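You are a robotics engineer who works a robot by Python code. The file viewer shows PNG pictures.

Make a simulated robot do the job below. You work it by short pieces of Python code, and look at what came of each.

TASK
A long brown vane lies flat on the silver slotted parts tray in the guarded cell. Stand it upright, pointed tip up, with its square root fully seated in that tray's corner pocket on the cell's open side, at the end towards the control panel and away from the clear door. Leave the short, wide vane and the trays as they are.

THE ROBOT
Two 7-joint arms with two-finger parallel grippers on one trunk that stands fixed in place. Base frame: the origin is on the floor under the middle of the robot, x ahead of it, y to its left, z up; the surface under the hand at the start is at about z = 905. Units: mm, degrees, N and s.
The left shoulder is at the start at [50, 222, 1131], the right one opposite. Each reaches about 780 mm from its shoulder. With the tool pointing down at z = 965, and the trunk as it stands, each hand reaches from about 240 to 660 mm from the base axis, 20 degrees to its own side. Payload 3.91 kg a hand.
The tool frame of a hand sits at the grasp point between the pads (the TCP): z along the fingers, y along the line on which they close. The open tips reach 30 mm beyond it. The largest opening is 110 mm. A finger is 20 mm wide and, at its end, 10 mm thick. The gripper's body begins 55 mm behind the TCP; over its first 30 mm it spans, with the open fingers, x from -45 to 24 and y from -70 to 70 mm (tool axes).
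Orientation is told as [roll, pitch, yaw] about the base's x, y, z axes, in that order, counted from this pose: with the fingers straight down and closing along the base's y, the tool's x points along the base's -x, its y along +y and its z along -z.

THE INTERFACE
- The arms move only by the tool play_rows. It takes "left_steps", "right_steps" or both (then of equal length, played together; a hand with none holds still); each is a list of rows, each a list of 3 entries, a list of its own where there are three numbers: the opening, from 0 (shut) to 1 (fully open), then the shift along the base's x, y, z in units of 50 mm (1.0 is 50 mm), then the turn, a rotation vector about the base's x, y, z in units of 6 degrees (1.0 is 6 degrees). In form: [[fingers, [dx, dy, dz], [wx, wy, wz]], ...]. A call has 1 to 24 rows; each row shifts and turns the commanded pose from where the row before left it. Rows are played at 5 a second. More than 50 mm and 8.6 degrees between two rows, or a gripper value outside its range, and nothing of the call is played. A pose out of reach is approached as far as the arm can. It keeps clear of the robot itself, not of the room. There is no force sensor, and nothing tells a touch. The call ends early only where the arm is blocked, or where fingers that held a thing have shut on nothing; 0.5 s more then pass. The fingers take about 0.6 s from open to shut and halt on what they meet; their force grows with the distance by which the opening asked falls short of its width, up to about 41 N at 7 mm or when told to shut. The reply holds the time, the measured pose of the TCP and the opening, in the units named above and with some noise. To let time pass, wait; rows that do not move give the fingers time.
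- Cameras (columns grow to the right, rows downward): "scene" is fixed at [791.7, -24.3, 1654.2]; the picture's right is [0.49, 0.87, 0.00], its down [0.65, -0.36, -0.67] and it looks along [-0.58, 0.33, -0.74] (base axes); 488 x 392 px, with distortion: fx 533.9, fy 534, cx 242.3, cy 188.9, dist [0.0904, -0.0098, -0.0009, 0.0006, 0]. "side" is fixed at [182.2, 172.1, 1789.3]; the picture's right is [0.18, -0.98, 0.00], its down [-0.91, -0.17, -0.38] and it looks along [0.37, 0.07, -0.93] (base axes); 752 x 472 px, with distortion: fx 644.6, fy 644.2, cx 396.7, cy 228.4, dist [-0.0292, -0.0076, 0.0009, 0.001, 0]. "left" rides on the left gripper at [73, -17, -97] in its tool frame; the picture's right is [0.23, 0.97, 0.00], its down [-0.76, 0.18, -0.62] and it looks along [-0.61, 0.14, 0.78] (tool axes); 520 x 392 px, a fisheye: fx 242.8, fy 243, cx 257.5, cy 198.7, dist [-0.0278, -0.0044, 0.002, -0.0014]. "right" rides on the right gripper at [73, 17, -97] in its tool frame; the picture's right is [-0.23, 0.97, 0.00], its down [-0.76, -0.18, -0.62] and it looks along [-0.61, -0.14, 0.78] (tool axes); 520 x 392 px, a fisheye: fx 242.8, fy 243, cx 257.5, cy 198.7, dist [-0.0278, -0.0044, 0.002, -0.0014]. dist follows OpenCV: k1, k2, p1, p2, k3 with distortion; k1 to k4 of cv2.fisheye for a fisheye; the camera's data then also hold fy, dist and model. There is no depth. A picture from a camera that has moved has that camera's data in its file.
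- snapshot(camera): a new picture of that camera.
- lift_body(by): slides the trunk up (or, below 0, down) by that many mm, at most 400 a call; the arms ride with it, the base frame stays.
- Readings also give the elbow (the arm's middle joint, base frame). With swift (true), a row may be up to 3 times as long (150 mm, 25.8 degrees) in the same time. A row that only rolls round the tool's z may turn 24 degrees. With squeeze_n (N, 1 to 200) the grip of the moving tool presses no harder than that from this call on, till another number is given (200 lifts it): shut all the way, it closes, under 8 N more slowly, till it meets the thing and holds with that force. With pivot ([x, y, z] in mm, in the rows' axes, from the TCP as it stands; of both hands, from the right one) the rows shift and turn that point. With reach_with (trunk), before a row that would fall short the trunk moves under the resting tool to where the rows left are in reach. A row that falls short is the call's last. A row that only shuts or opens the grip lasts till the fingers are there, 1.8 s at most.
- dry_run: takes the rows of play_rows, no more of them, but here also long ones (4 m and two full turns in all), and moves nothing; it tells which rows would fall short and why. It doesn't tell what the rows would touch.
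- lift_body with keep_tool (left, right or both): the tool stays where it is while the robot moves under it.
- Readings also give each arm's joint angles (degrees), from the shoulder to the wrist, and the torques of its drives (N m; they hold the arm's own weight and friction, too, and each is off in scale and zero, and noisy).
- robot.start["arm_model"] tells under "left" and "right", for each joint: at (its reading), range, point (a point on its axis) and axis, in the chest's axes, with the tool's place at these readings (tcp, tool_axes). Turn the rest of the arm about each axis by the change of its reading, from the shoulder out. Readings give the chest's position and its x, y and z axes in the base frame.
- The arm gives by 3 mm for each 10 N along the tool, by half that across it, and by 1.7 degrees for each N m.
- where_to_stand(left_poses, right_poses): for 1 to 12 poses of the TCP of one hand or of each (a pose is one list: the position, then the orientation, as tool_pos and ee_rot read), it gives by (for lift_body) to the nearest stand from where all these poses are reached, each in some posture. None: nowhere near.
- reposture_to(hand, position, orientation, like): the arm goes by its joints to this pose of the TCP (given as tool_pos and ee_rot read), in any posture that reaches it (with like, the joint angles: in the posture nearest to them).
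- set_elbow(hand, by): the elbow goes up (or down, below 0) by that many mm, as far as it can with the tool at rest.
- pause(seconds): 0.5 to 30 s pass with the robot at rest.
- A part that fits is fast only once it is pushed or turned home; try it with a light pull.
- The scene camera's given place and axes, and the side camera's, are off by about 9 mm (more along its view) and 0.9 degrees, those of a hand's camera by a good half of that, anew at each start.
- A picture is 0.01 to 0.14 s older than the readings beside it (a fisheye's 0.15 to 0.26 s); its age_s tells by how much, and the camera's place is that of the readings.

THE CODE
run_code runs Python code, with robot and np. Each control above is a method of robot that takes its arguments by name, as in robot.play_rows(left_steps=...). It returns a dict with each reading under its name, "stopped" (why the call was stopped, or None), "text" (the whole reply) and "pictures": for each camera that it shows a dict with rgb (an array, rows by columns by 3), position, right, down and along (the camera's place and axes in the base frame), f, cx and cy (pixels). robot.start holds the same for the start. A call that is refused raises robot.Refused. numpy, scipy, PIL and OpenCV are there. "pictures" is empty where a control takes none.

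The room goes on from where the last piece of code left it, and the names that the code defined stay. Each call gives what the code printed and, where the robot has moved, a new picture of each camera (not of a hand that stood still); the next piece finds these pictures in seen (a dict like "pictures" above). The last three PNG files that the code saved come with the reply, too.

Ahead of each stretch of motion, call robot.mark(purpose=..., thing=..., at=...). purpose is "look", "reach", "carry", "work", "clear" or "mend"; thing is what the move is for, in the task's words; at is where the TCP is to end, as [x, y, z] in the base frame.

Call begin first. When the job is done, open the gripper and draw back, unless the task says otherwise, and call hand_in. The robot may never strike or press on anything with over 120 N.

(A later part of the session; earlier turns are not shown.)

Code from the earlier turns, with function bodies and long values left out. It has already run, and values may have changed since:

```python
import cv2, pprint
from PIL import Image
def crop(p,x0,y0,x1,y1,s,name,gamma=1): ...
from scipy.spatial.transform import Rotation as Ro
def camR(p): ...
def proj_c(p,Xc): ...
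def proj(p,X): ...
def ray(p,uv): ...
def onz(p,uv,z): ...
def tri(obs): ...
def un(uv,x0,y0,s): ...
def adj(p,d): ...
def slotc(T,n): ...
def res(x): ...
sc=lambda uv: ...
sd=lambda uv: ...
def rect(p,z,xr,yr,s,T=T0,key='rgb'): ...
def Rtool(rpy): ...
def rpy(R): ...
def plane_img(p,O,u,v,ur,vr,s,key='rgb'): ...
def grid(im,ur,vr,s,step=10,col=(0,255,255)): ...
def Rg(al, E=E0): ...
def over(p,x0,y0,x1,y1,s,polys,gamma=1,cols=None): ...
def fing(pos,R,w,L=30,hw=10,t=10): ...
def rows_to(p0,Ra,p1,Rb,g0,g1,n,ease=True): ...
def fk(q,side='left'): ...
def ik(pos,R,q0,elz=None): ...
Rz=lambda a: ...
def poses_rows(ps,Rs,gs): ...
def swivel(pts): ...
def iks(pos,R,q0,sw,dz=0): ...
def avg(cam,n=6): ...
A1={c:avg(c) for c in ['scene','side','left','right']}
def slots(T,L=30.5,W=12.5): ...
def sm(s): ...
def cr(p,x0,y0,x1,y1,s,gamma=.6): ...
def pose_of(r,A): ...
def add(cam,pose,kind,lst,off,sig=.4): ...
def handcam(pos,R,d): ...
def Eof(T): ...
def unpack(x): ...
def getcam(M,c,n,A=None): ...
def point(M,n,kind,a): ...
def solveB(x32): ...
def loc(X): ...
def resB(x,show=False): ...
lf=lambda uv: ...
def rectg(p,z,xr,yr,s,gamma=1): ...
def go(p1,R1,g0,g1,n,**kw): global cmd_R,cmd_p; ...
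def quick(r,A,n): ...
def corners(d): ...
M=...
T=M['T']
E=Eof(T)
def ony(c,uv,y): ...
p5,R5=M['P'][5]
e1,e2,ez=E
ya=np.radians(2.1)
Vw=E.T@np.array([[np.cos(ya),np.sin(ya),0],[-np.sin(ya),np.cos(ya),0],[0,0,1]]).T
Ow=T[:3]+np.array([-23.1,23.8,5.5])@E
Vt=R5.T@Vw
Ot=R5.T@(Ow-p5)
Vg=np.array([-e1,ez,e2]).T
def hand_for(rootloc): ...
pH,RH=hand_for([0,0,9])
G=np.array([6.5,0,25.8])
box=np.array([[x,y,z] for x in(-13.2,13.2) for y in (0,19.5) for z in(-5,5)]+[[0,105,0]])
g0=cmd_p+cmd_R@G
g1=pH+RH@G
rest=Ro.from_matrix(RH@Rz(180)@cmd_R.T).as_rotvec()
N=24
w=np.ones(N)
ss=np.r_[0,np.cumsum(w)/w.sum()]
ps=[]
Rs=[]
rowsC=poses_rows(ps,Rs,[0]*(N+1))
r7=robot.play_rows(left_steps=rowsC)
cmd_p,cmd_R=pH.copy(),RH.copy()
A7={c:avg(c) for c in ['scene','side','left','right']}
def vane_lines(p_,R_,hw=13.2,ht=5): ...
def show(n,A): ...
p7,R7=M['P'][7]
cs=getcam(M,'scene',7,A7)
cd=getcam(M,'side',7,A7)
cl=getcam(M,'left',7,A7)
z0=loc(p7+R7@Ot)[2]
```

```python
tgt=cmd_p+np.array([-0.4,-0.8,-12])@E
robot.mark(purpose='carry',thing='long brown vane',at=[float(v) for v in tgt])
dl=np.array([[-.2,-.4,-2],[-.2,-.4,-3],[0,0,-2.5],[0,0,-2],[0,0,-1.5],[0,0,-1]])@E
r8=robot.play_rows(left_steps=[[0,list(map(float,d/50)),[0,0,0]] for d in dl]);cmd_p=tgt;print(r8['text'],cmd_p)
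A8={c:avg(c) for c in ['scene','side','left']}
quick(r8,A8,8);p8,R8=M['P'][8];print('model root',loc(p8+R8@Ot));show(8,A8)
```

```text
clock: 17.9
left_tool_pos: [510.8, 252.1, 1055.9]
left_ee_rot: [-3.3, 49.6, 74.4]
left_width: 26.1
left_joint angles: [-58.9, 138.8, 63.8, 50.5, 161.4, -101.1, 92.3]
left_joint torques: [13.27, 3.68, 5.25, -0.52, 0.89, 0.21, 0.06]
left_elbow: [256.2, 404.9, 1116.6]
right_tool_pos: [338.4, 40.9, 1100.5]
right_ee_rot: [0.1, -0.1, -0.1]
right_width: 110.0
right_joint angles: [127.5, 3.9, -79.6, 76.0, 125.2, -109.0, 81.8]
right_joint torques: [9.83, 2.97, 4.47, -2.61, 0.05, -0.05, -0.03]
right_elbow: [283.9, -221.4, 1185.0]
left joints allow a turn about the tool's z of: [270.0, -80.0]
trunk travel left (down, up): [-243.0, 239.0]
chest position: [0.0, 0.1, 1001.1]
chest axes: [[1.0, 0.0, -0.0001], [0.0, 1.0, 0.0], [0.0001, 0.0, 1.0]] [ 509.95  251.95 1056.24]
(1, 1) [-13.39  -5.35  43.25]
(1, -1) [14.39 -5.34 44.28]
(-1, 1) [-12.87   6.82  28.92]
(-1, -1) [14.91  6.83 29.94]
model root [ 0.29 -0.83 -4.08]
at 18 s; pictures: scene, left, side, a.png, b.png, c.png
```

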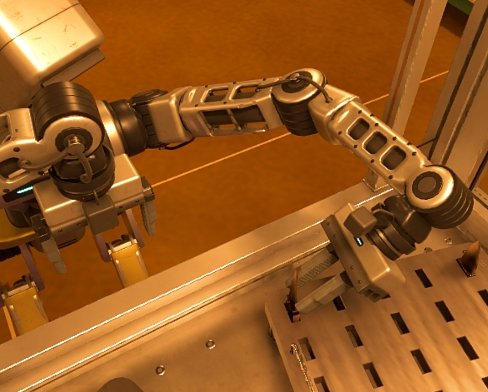

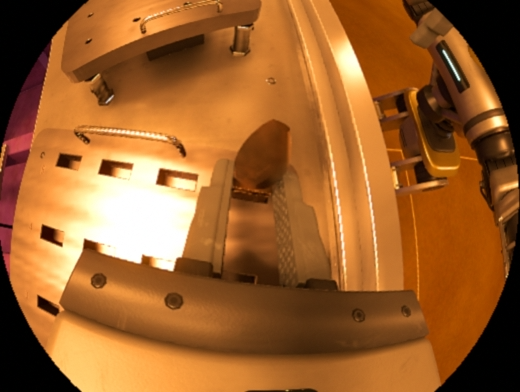

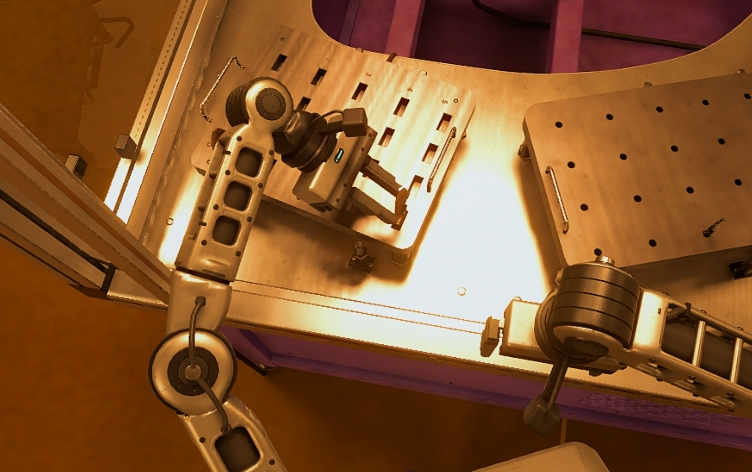

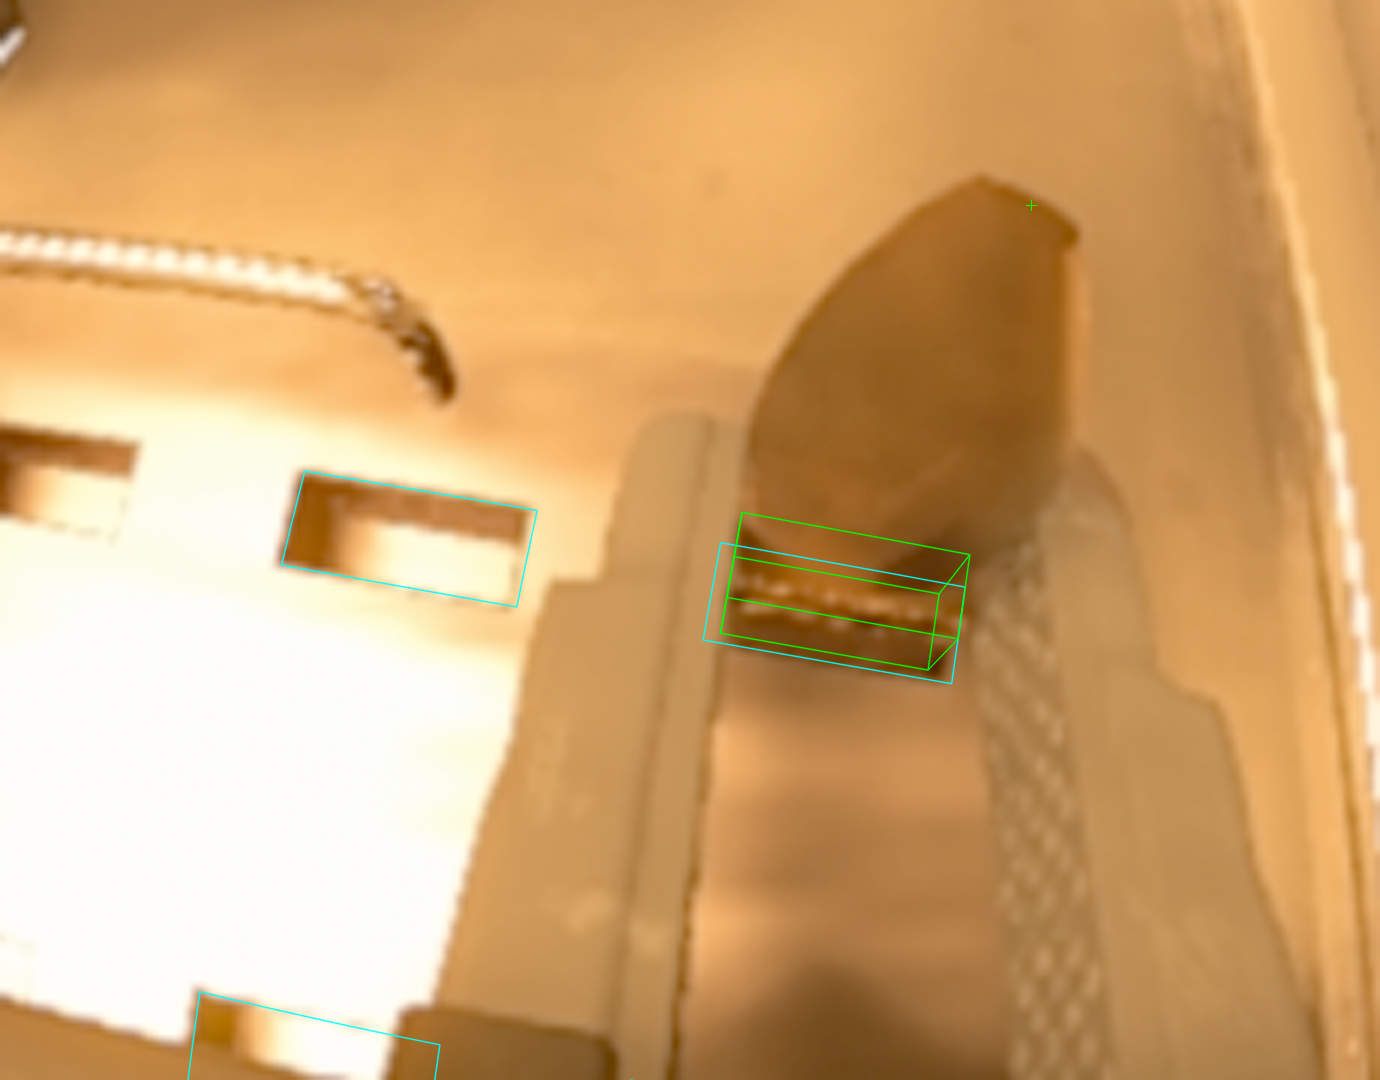

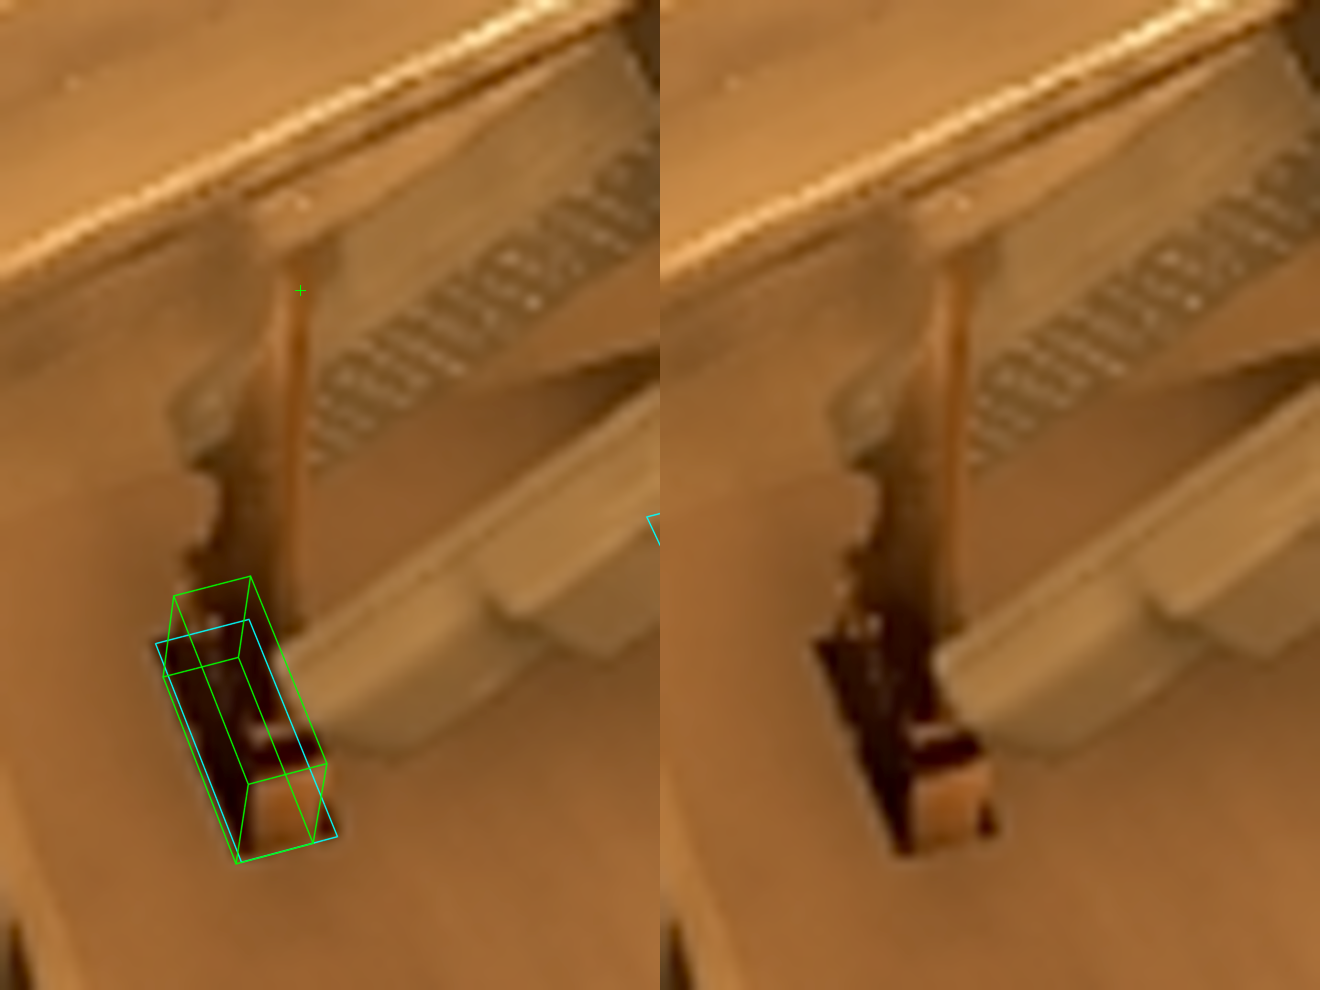

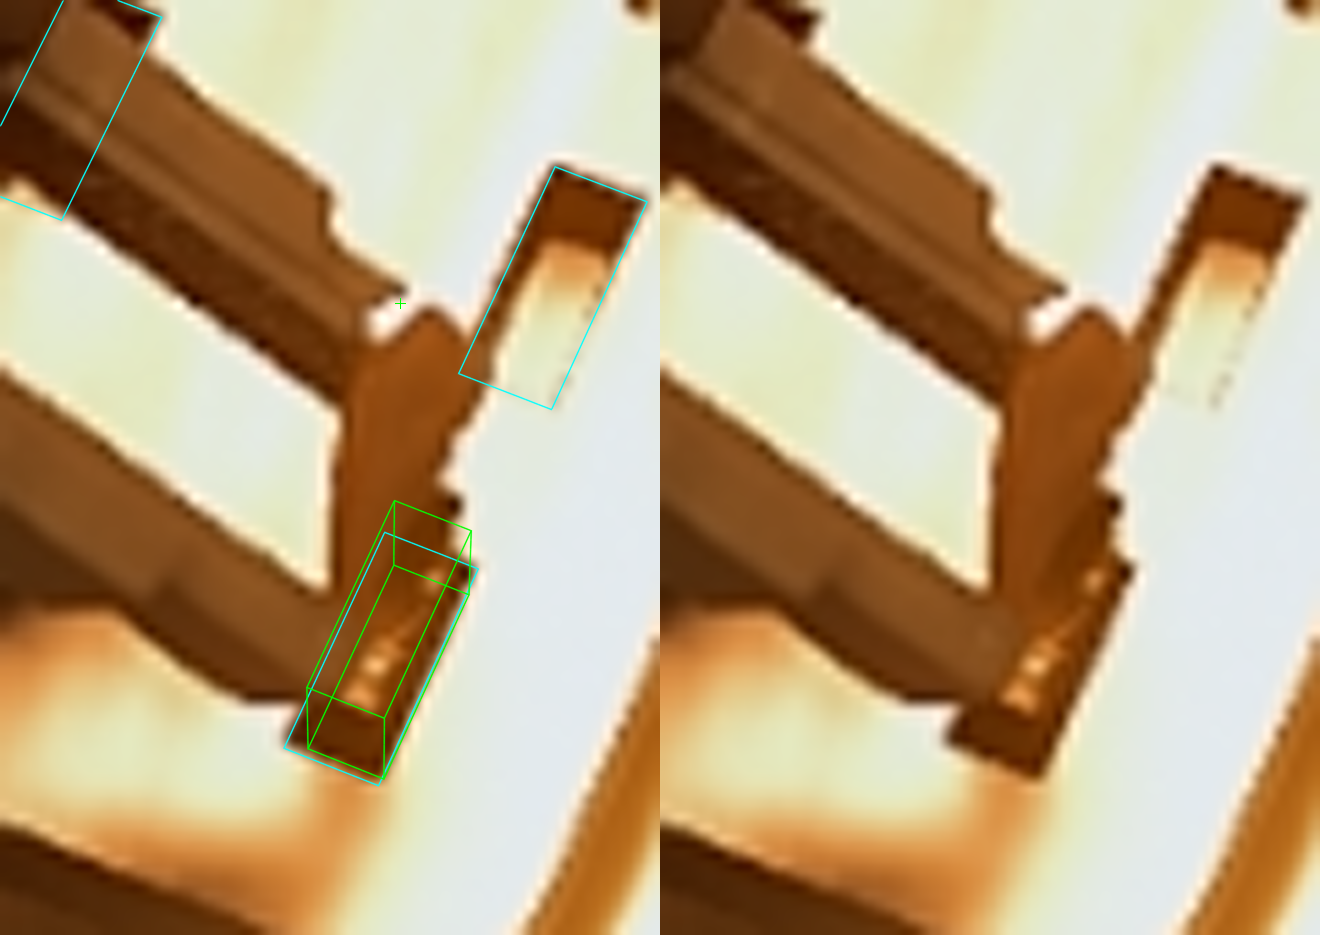

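```python
def onx(c,uv,x):
    v=ray(c,uv)@E.T;o=loc(c['position']);return o+v*((x-o[0])/v[:,0])[:,None]
top=loc(onz(cl,un([(137,222),(502,281),(105,375)],150,150,10),T[2]));print(top)
print(ony(cl,un([(240,295),(480,337)],150,150,10),top[:2,1].mean()+.7))
print(onx(cl,un([(190,295),(178,370)],150,150,10),top[[0,2],0].mean()-.7))
c=getcam(M,'left',2)
top=loc(onz(c,lf([(527,47),(865,198),(943,106)]),T[2]));print(top,ony(c,lf([(665,3),(790,60)]),top[:2,1].mean()+.7),onx(c,lf([(790,60)]),top[1:,0].mean()-.7))
```

```text
[[69.59 -5.96  0.  ]
 [38.7  -6.3   0.  ]
 [69.16  6.84  0.  ]]
[[ 63.74  -5.43 -16.84]
 [ 41.88  -5.43 -16.71]]
[[ 68.67  -5.02 -18.43]
 [ 68.67   1.38 -20.29]]
[[-15.49 125.41   0.  ]
 [ 15.8  125.3    0.  ]
 [ 15.64 138.19   0.  ]] [[ -1.74 126.05 -18.93]
 [ 11.5  126.05 -19.25]] [[ 15.02 122.54 -27.16]]
at 18 s; pictures: none, as the robot has not moved
```

```python
tgt=cmd_p+np.array([-0.2,0,-17.5])@E
robot.mark(purpose='work',thing='long brown vane',at=[float(v) for v in tgt])
r9=go(tgt,cmd_R,0,0,7)
A9={c:avg(c) for c in ['scene','side','left']}
quick(r9,A9,9);p9,R9=M['P'][9];print('model root',loc(p9+R9@Ot));show(9,A9)
```

```text
clock: 19.5
left_tool_pos: [510.7, 253.1, 1041.6]
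left_ee_rot: [-3.4, 50.0, 74.3]
left_width: 26.1
left_joint angles: [-60.1, 137.8, 63.5, 52.2, 161.3, -99.4, 91.1]
left_joint torques: [10.22, 3.61, 3.61, -0.09, -0.09, 0.02, -0.03]
left_elbow: [257.2, 409.7, 1110.0]
right_tool_pos: [338.0, 40.7, 1100.8]
right_ee_rot: [0.1, -0.1, -0.1]
right_width: 110.0
right_joint angles: [127.5, 3.9, -79.6, 76.1, 125.2, -109.0, 81.8]
right_joint torques: [9.46, 3.14, 4.54, -2.37, 0.06, 0.0, 0.03]
right_elbow: [283.9, -221.4, 1185.0]
left joints allow a turn about the tool's z of: [260.0, -80.0]
trunk travel left (down, up): [-243.0, 239.0]
chest position: [-0.4, -0.1, 1001.3]
chest axes: [[1.0, 0.0, 0.0004], [0.0, 1.0, 0.0003], [-0.0004, -0.0003, 1.0]]
cmd [ 509.76  252.   1038.74] [-3.43 49.79 74.4 ]
(1, 1) [-13.45  -4.06  29.2 ]
(1, -1) [14.33 -4.05 30.24]
(-1, 1) [-12.91   8.02  14.78]
(-1, -1) [14.87  8.02 15.83]
model root [  0.28   0.16 -18.15]
at 20 s; pictures: scene, left, side, a.png, b.png, c.png
```

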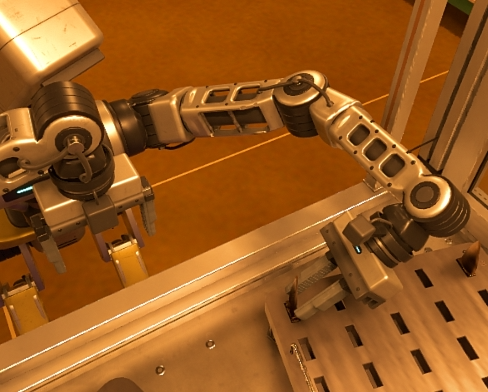

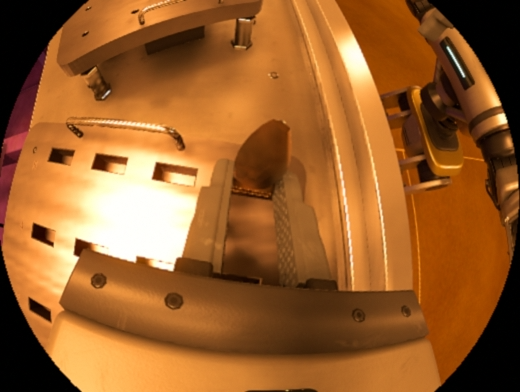

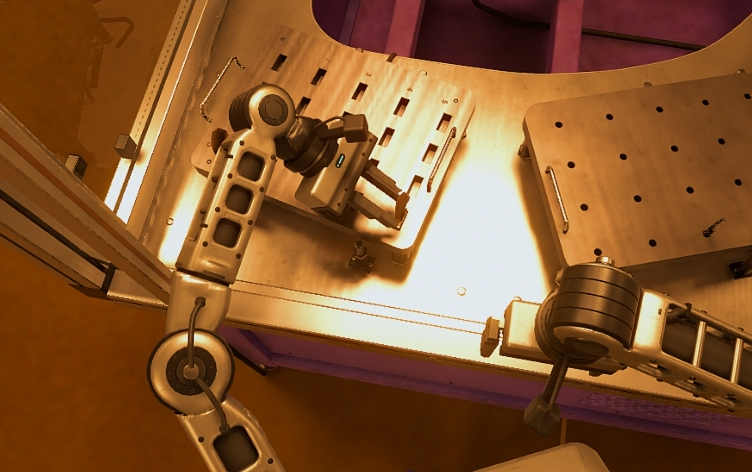

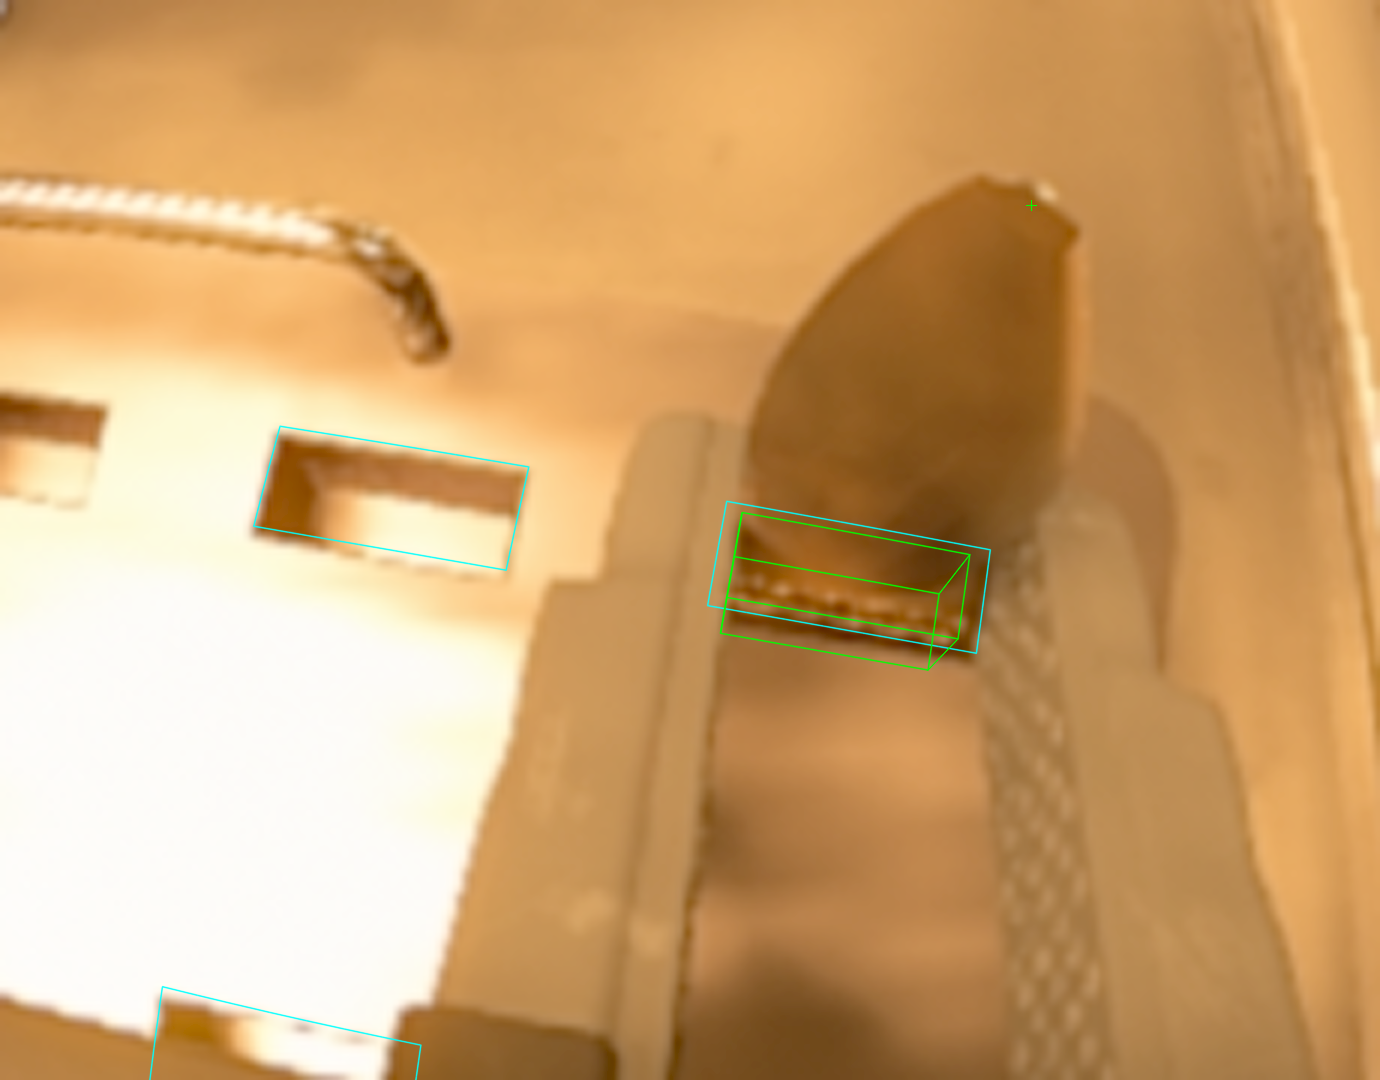

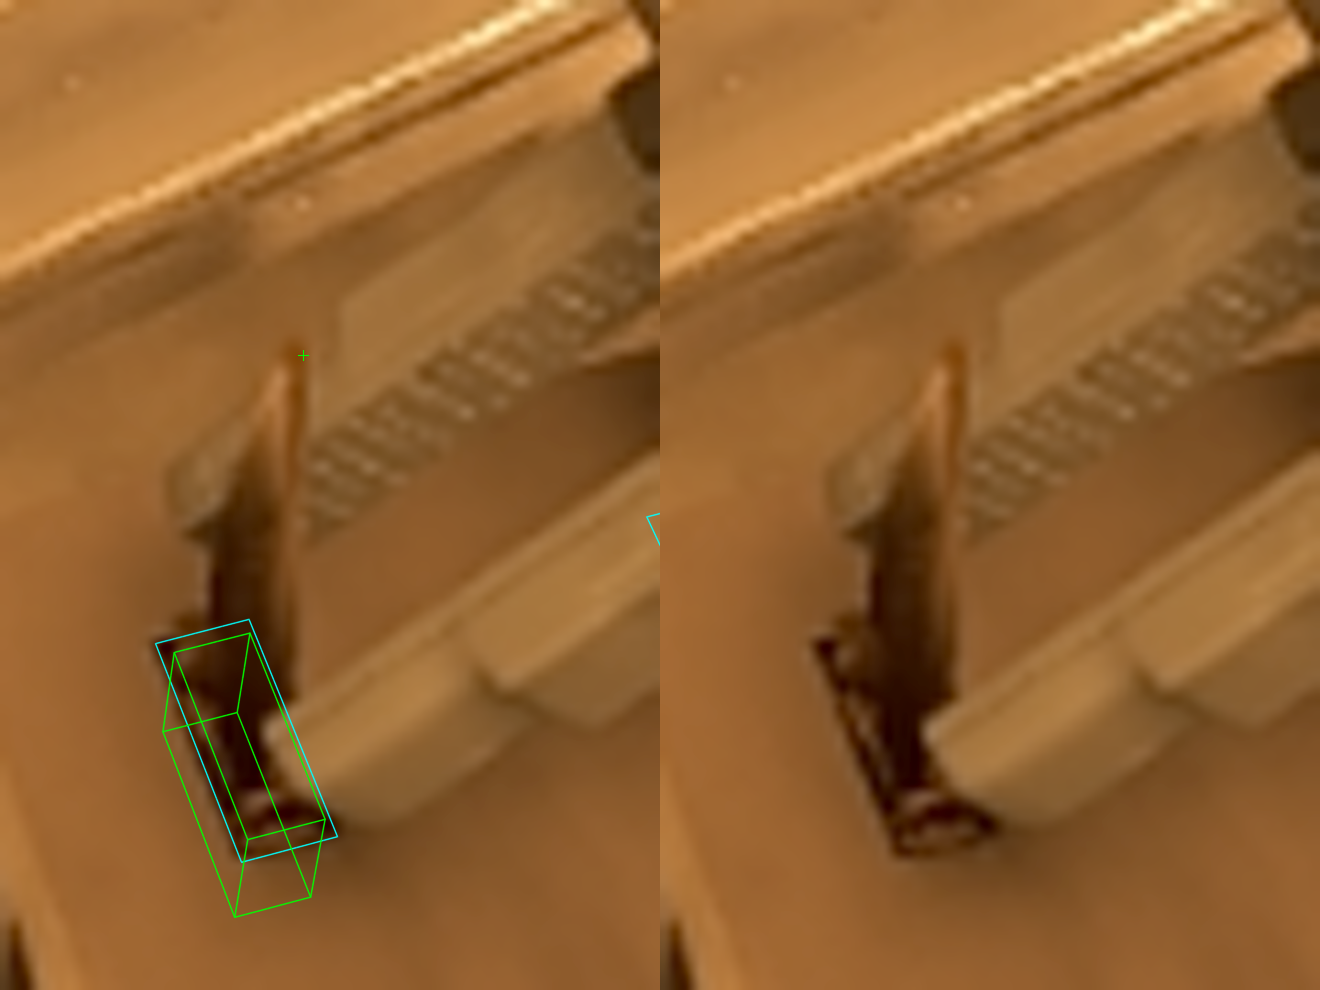

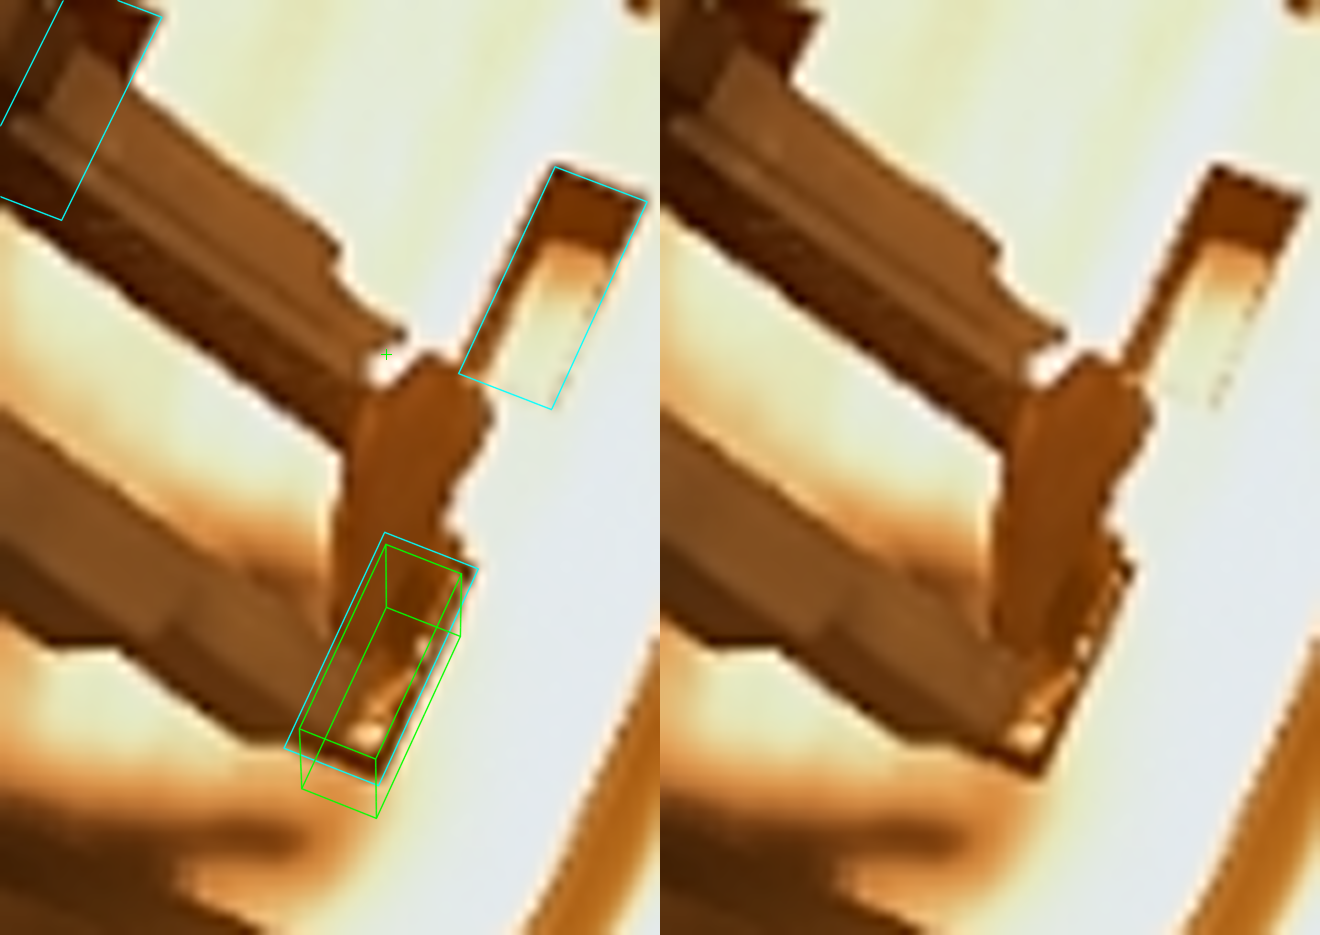

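```python
c=getcam(M,'left',9,A9)
ims=[]
for x in (54.1,108.2,162.3):
    ims.append(rect(c,0,(x-22,x+22),(-14,14),14,T))
Image.fromarray(np.hstack([i[:616,:392] for i in ims])).save('a.png')
o=loc(c['position']);print('cam',o)
for x in (54.1,108.2,162.3):
    xs=np.arange(x-18,x+18,.5);uv=proj(c,T[:3]+np.c_[xs,np.full(len(xs),3.5),np.zeros(len(xs))]@E).astype(np.float32)
    print(x,cv2.remap(c['rgbf'][...,0],uv[:,:1],uv[:,1:],cv2.INTER_CUBIC).ravel().round().astype(int)[30:], 'from',xs[30]-x)
    ys=np.arange(-9,9,.5);uv=proj(c,T[:3]+np.c_[np.full(len(ys),x-7),ys,np.zeros(len(ys))]@E).astype(np.float32)
    print(' y',cv2.remap(c['rgbf'][...,1],uv[:,:1],uv[:,1:],cv2.INTER_CUBIC).ravel().round().astype(int))
```

```text
cam [ 13.43  43.39 158.97]
54.1 [252 253 253 252 252 253 253 253 253 253 253 253 252 250 245 239 229 217 207 191 171 154 140 126 111 101  98  99 100 102 103 106 107 107 105 112 143 198 246
 258 255 254] from -3.0
 y [200 204 208 212 213 205 184 144 110  87  76  77  79  82  83  83  83  97 127 180 225 236 241 241 242 243 245 247 247 248 245 239 207 179 176 188]
108.2 [228 219 206 193 179 164 149 132 119 105  97  88  80  75  73  71  71  71  71  71  70  70  70  70  70  70  70  70  71  71  71  71  72  84  99 132 162 205 234
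 255 257 254] from -3.0
 y [211 213 215 219 220 216 193 154 105  72  53  47  50  55  59  59  65  82 113 157 185 198 201 200 201 202 204 207 210 213 213 207 200 203 219 236]
162.3 [ 52  45  42  41  40  40  40  40  40  40  40  39  39  39  39  39  40  40  40  39  39  39  39  39  39  39  39  39  40  44  47  57  76  94 117 140 158 175 192
 200 206 211] from -3.0
 y [131 129 128 129 129 131 120 100  71  50  33  28  26  29  31  31  30  33  39  53  65  68  68  65  64  63  63  61  60  58  54  51  59  87 127 152]
at 20 s; pictures: a.png
```

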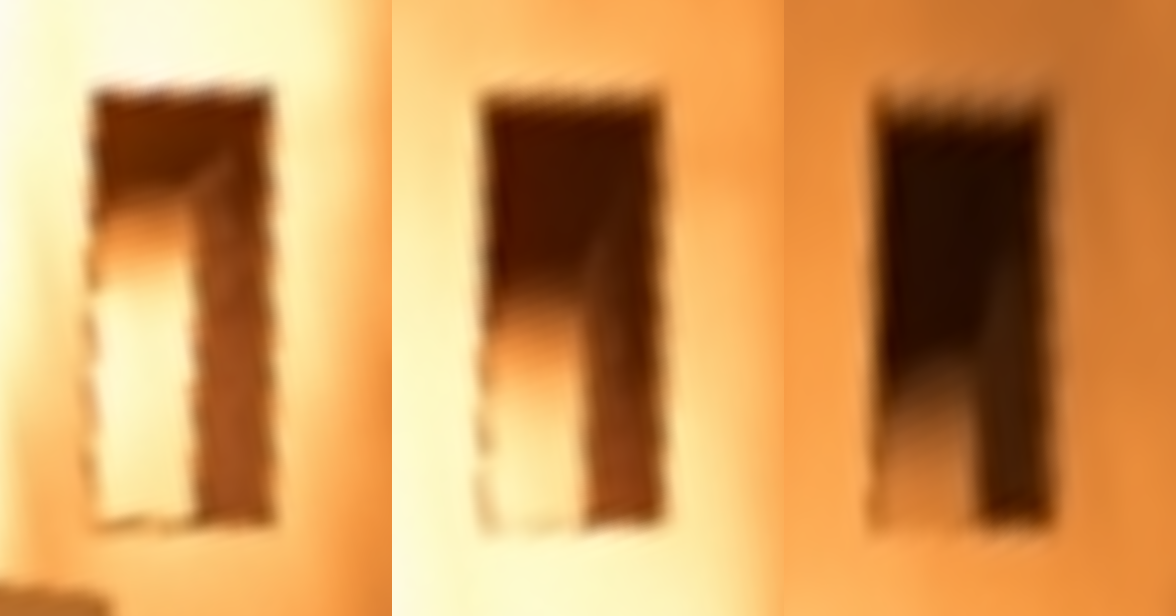

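```python
pe=np.array([430,300,1135.]);p0=cmd_p+[0,0,2.5]
ps=[cmd_p,cmd_p+[0,0,1.5],p0,p0];Rs=[cmd_R]*4;gs=[0,0,.45,.45]
P1=p0+np.array([0,45,35])@E;P2=p0+np.array([-20,48,65])@E
N=12
for i in range(1,N+1):
    s=sm(i/N);ps.append((1-s)**3*p0+3*s*(1-s)**2*P1+3*s*s*(1-s)*P2+s**3*pe)
    Rs.append(Ro.from_rotvec(e1*np.radians(28)*(1-(1-s)**1.6)).as_matrix()@cmd_R);gs.append(.45+.25*max(0,s-.5)*2)
for p_,R_,g_ in zip(ps,Rs,gs): print(p_.round(),loc(p_+R_@[10,-g_*55,30]).round(),loc(p_+R_@[10,g_*55,30]).round(),(p_+R_@[0,0,-190]).round())
rowsD=poses_rows(ps,Rs,gs);d=robot.dry_run(left_steps=rowsD)['text'];print(d)
if d.startswith('every'):
    robot.mark(purpose='clear',thing='long brown vane',at=[float(v) for v in pe])
    r10=robot.play_rows(left_steps=rowsD);print(r10['text'],r10['stopped']);cmd_p,cmd_R=pe,Rs[-1]
    A10={c:avg(c) for c in ['scene','side','left']}
    Image.fromarray(np.hstack([cr(A10['scene'],270,245,330,330,11,.8),cr(A10['side'],365,160,425,245,11,1)])).save('a.png')
    Image.fromarray(cr(A10['left'],0,0,520,392,2.5,.8)).save('b.png')
```

```text
[ 510.  252. 1039.] [-0. -6. 27.] [-0. -6. 27.] [ 538.  395. 1161.]
[ 510.  252. 1040.] [-0. -6. 29.] [-0. -6. 29.] [ 538.  395. 1163.]
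[ 510.  252. 1041.] [24. -6. 31.] [-25.  -6.  29.] [ 538.  395. 1164.]
[ 510.  252. 1041.] [24. -6. 31.] [-25.  -6.  29.] [ 538.  395. 1164.]
[ 511.  258. 1046.] [24.  0. 34.] [-25.   0.  33.] [ 538.  396. 1173.]
[ 512.  265. 1053.] [23.  8. 40.] [-26.   8.  38.] [ 538.  397. 1187.]
[ 512.  274. 1061.] [22. 17. 47.] [-28.  17.  45.] [ 536.  398. 1203.]
[ 511.  281. 1070.] [19. 26. 54.] [-31.  26.  52.] [ 532.  397. 1220.]
[ 507.  288. 1080.] [13. 33. 62.] [-36.  33.  61.] [ 526.  394. 1237.]
[ 500.  294. 1090.] [ 6. 37. 71.] [-44.  38.  69.] [ 518.  390. 1253.]
[ 491.  297. 1100.] [-1. 40. 80.] [-57.  41.  78.] [ 506.  386. 1268.]
[ 479.  300. 1110.] [-11.  40.  88.] [-72.  41.  86.] [ 493.  381. 1281.]
[ 466.  301. 1118.] [-21.  39.  96.] [-88.  40.  94.] [ 478.  377. 1292.]
[ 452.  301. 1125.] [-33.  36. 103.] [-103.   37.  101.] [ 464.  373. 1301.]
[ 439.  300. 1131.] [-43.  33. 109.] [-117.   34.  106.] [ 451.  371. 1307.]
[ 430.  300. 1135.] [-51.  31. 112.] [-128.   32.  110.] [ 441.  370. 1311.]
every row is in reach
clock: 23.3
left_tool_pos: [430.1, 298.3, 1134.5]
left_ee_rot: [-2.4, 21.9, 75.4]
left_width: 77.7
left_joint angles: [-35.4, 135.5, 58.6, 63.6, 142.5, -110.9, 100.1]
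left_joint torques: [9.98, 5.7, 4.65, -1.3, 0.42, 0.19, 0.06]
left_elbow: [187.6, 418.3, 1179.3]
right_tool_pos: [338.3, 40.9, 1100.5]
right_ee_rot: [0.1, -0.1, -0.1]
right_width: 110.0
right_joint angles: [127.5, 3.9, -79.5, 76.0, 125.2, -109.0, 81.8]
right_joint torques: [9.92, 2.87, 4.53, -2.45, 0.03, -0.05, 0.0]
right_elbow: [283.9, -221.4, 1185.0]
left joints allow a turn about the tool's z of: [270.0, -80.0]
trunk travel left (down, up): [-243.0, 239.0]
chest position: [-0.1, 0.1, 1001.0]
chest axes: [[1.0, 0.0, 0.0001], [0.0, 1.0, 0.0], [-0.0001, 0.0, 1.0]] None
at 23 s; pictures: scene, left, side, a.png, b.png
```

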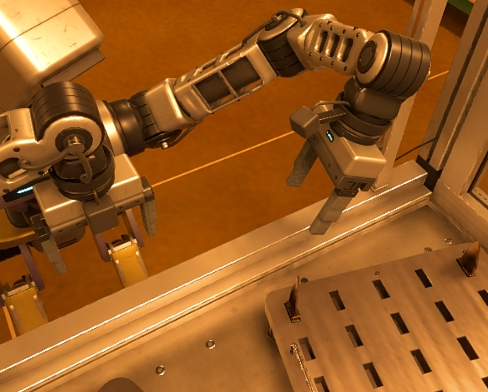

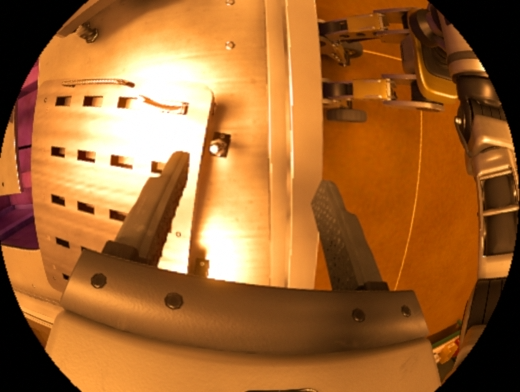

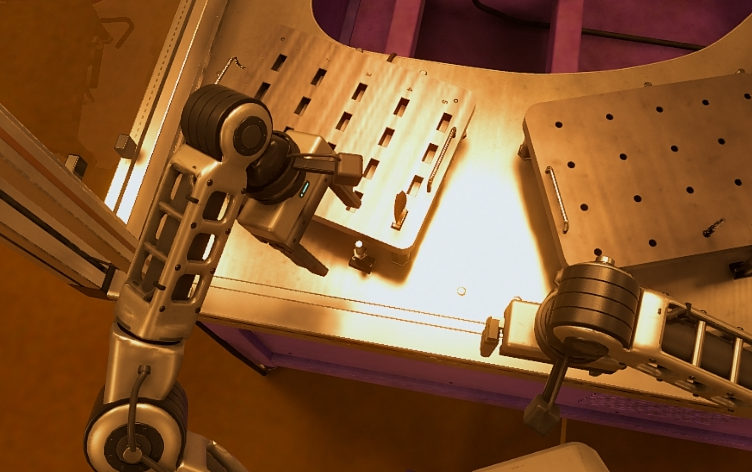

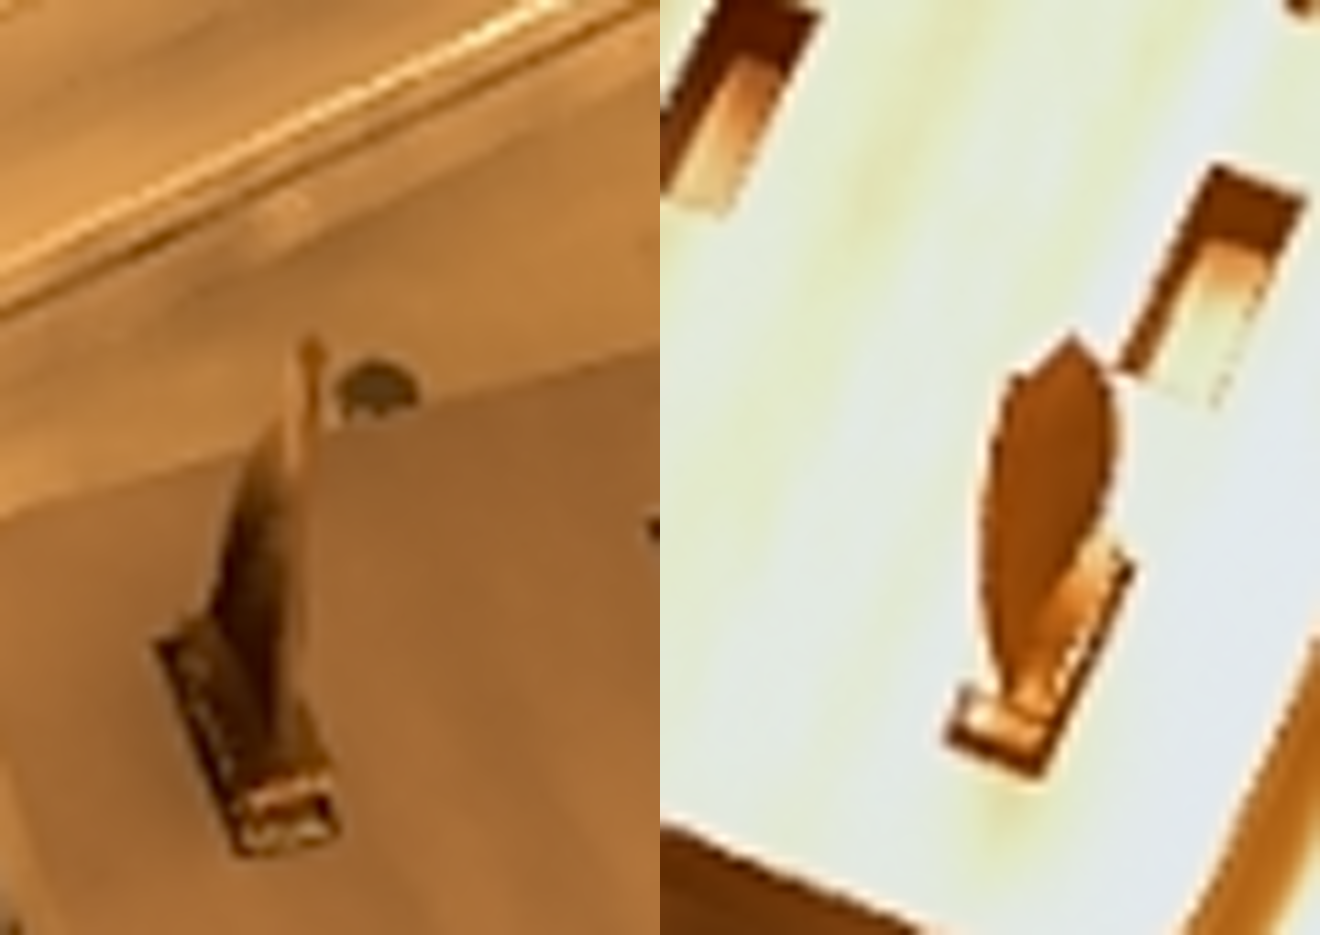

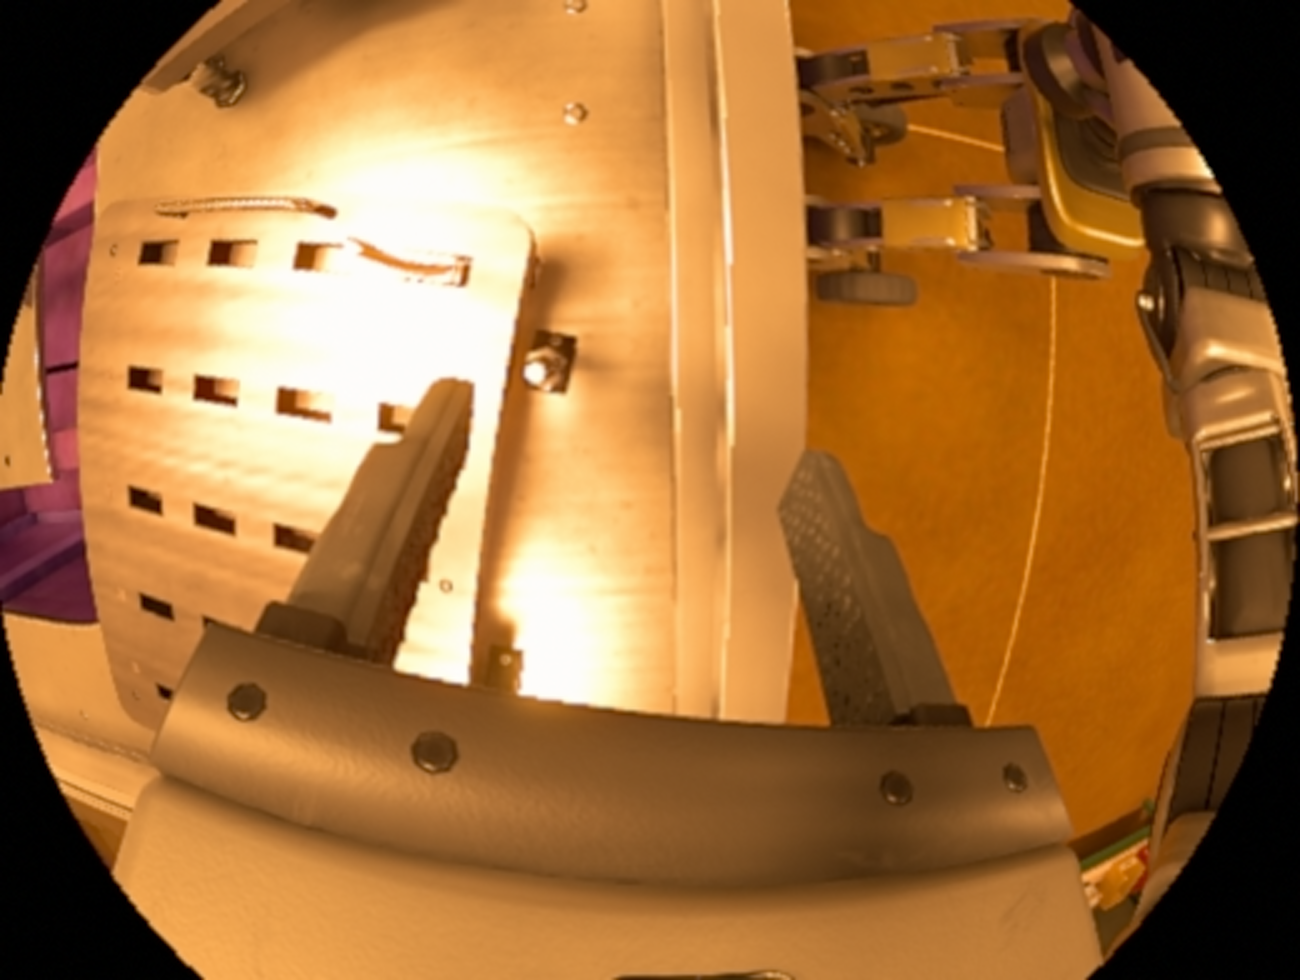

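```python
X,e=tri([(cs,un((308,347),270,245,11)),(cd,un((375,350),365,160,11))]);t=loc(X);print('tip',t,e,'lean',np.degrees(np.hypot(t[0],t[1])/104.5),'root end',t[2]-104.5)
def shift(c,x0,y0,x1,y1):
    a=A1[c]['rgbf'][y0:y1,x0:x1].mean(2);b=A10[c]['rgbf'][y0:y1,x0:x1].mean(2)
    return np.round(cv2.phaseCorrelate(a,b,cv2.createHanningWindow(a.shape[::-1],cv2.CV_32F))[0],2)
print('short vane',shift('scene',448,236,488,284),'tray',shift('side',352,80,480,176),'other tray',shift('side',530,100,722,228))
```

```text
tip [-0.02  0.47 87.16] [array([ 0.2, -0. ]), array([0.1, 0.1])] lean 0.26020035826883753 root end -17.339108990712703
short vane [0.01 0.02] tray [ 0.04 -0.02] other tray [ 0.   -0.02]
at 23 s; pictures: none, as the robot has not moved
```

Request:
hand_in()

```text
Handed in.
```

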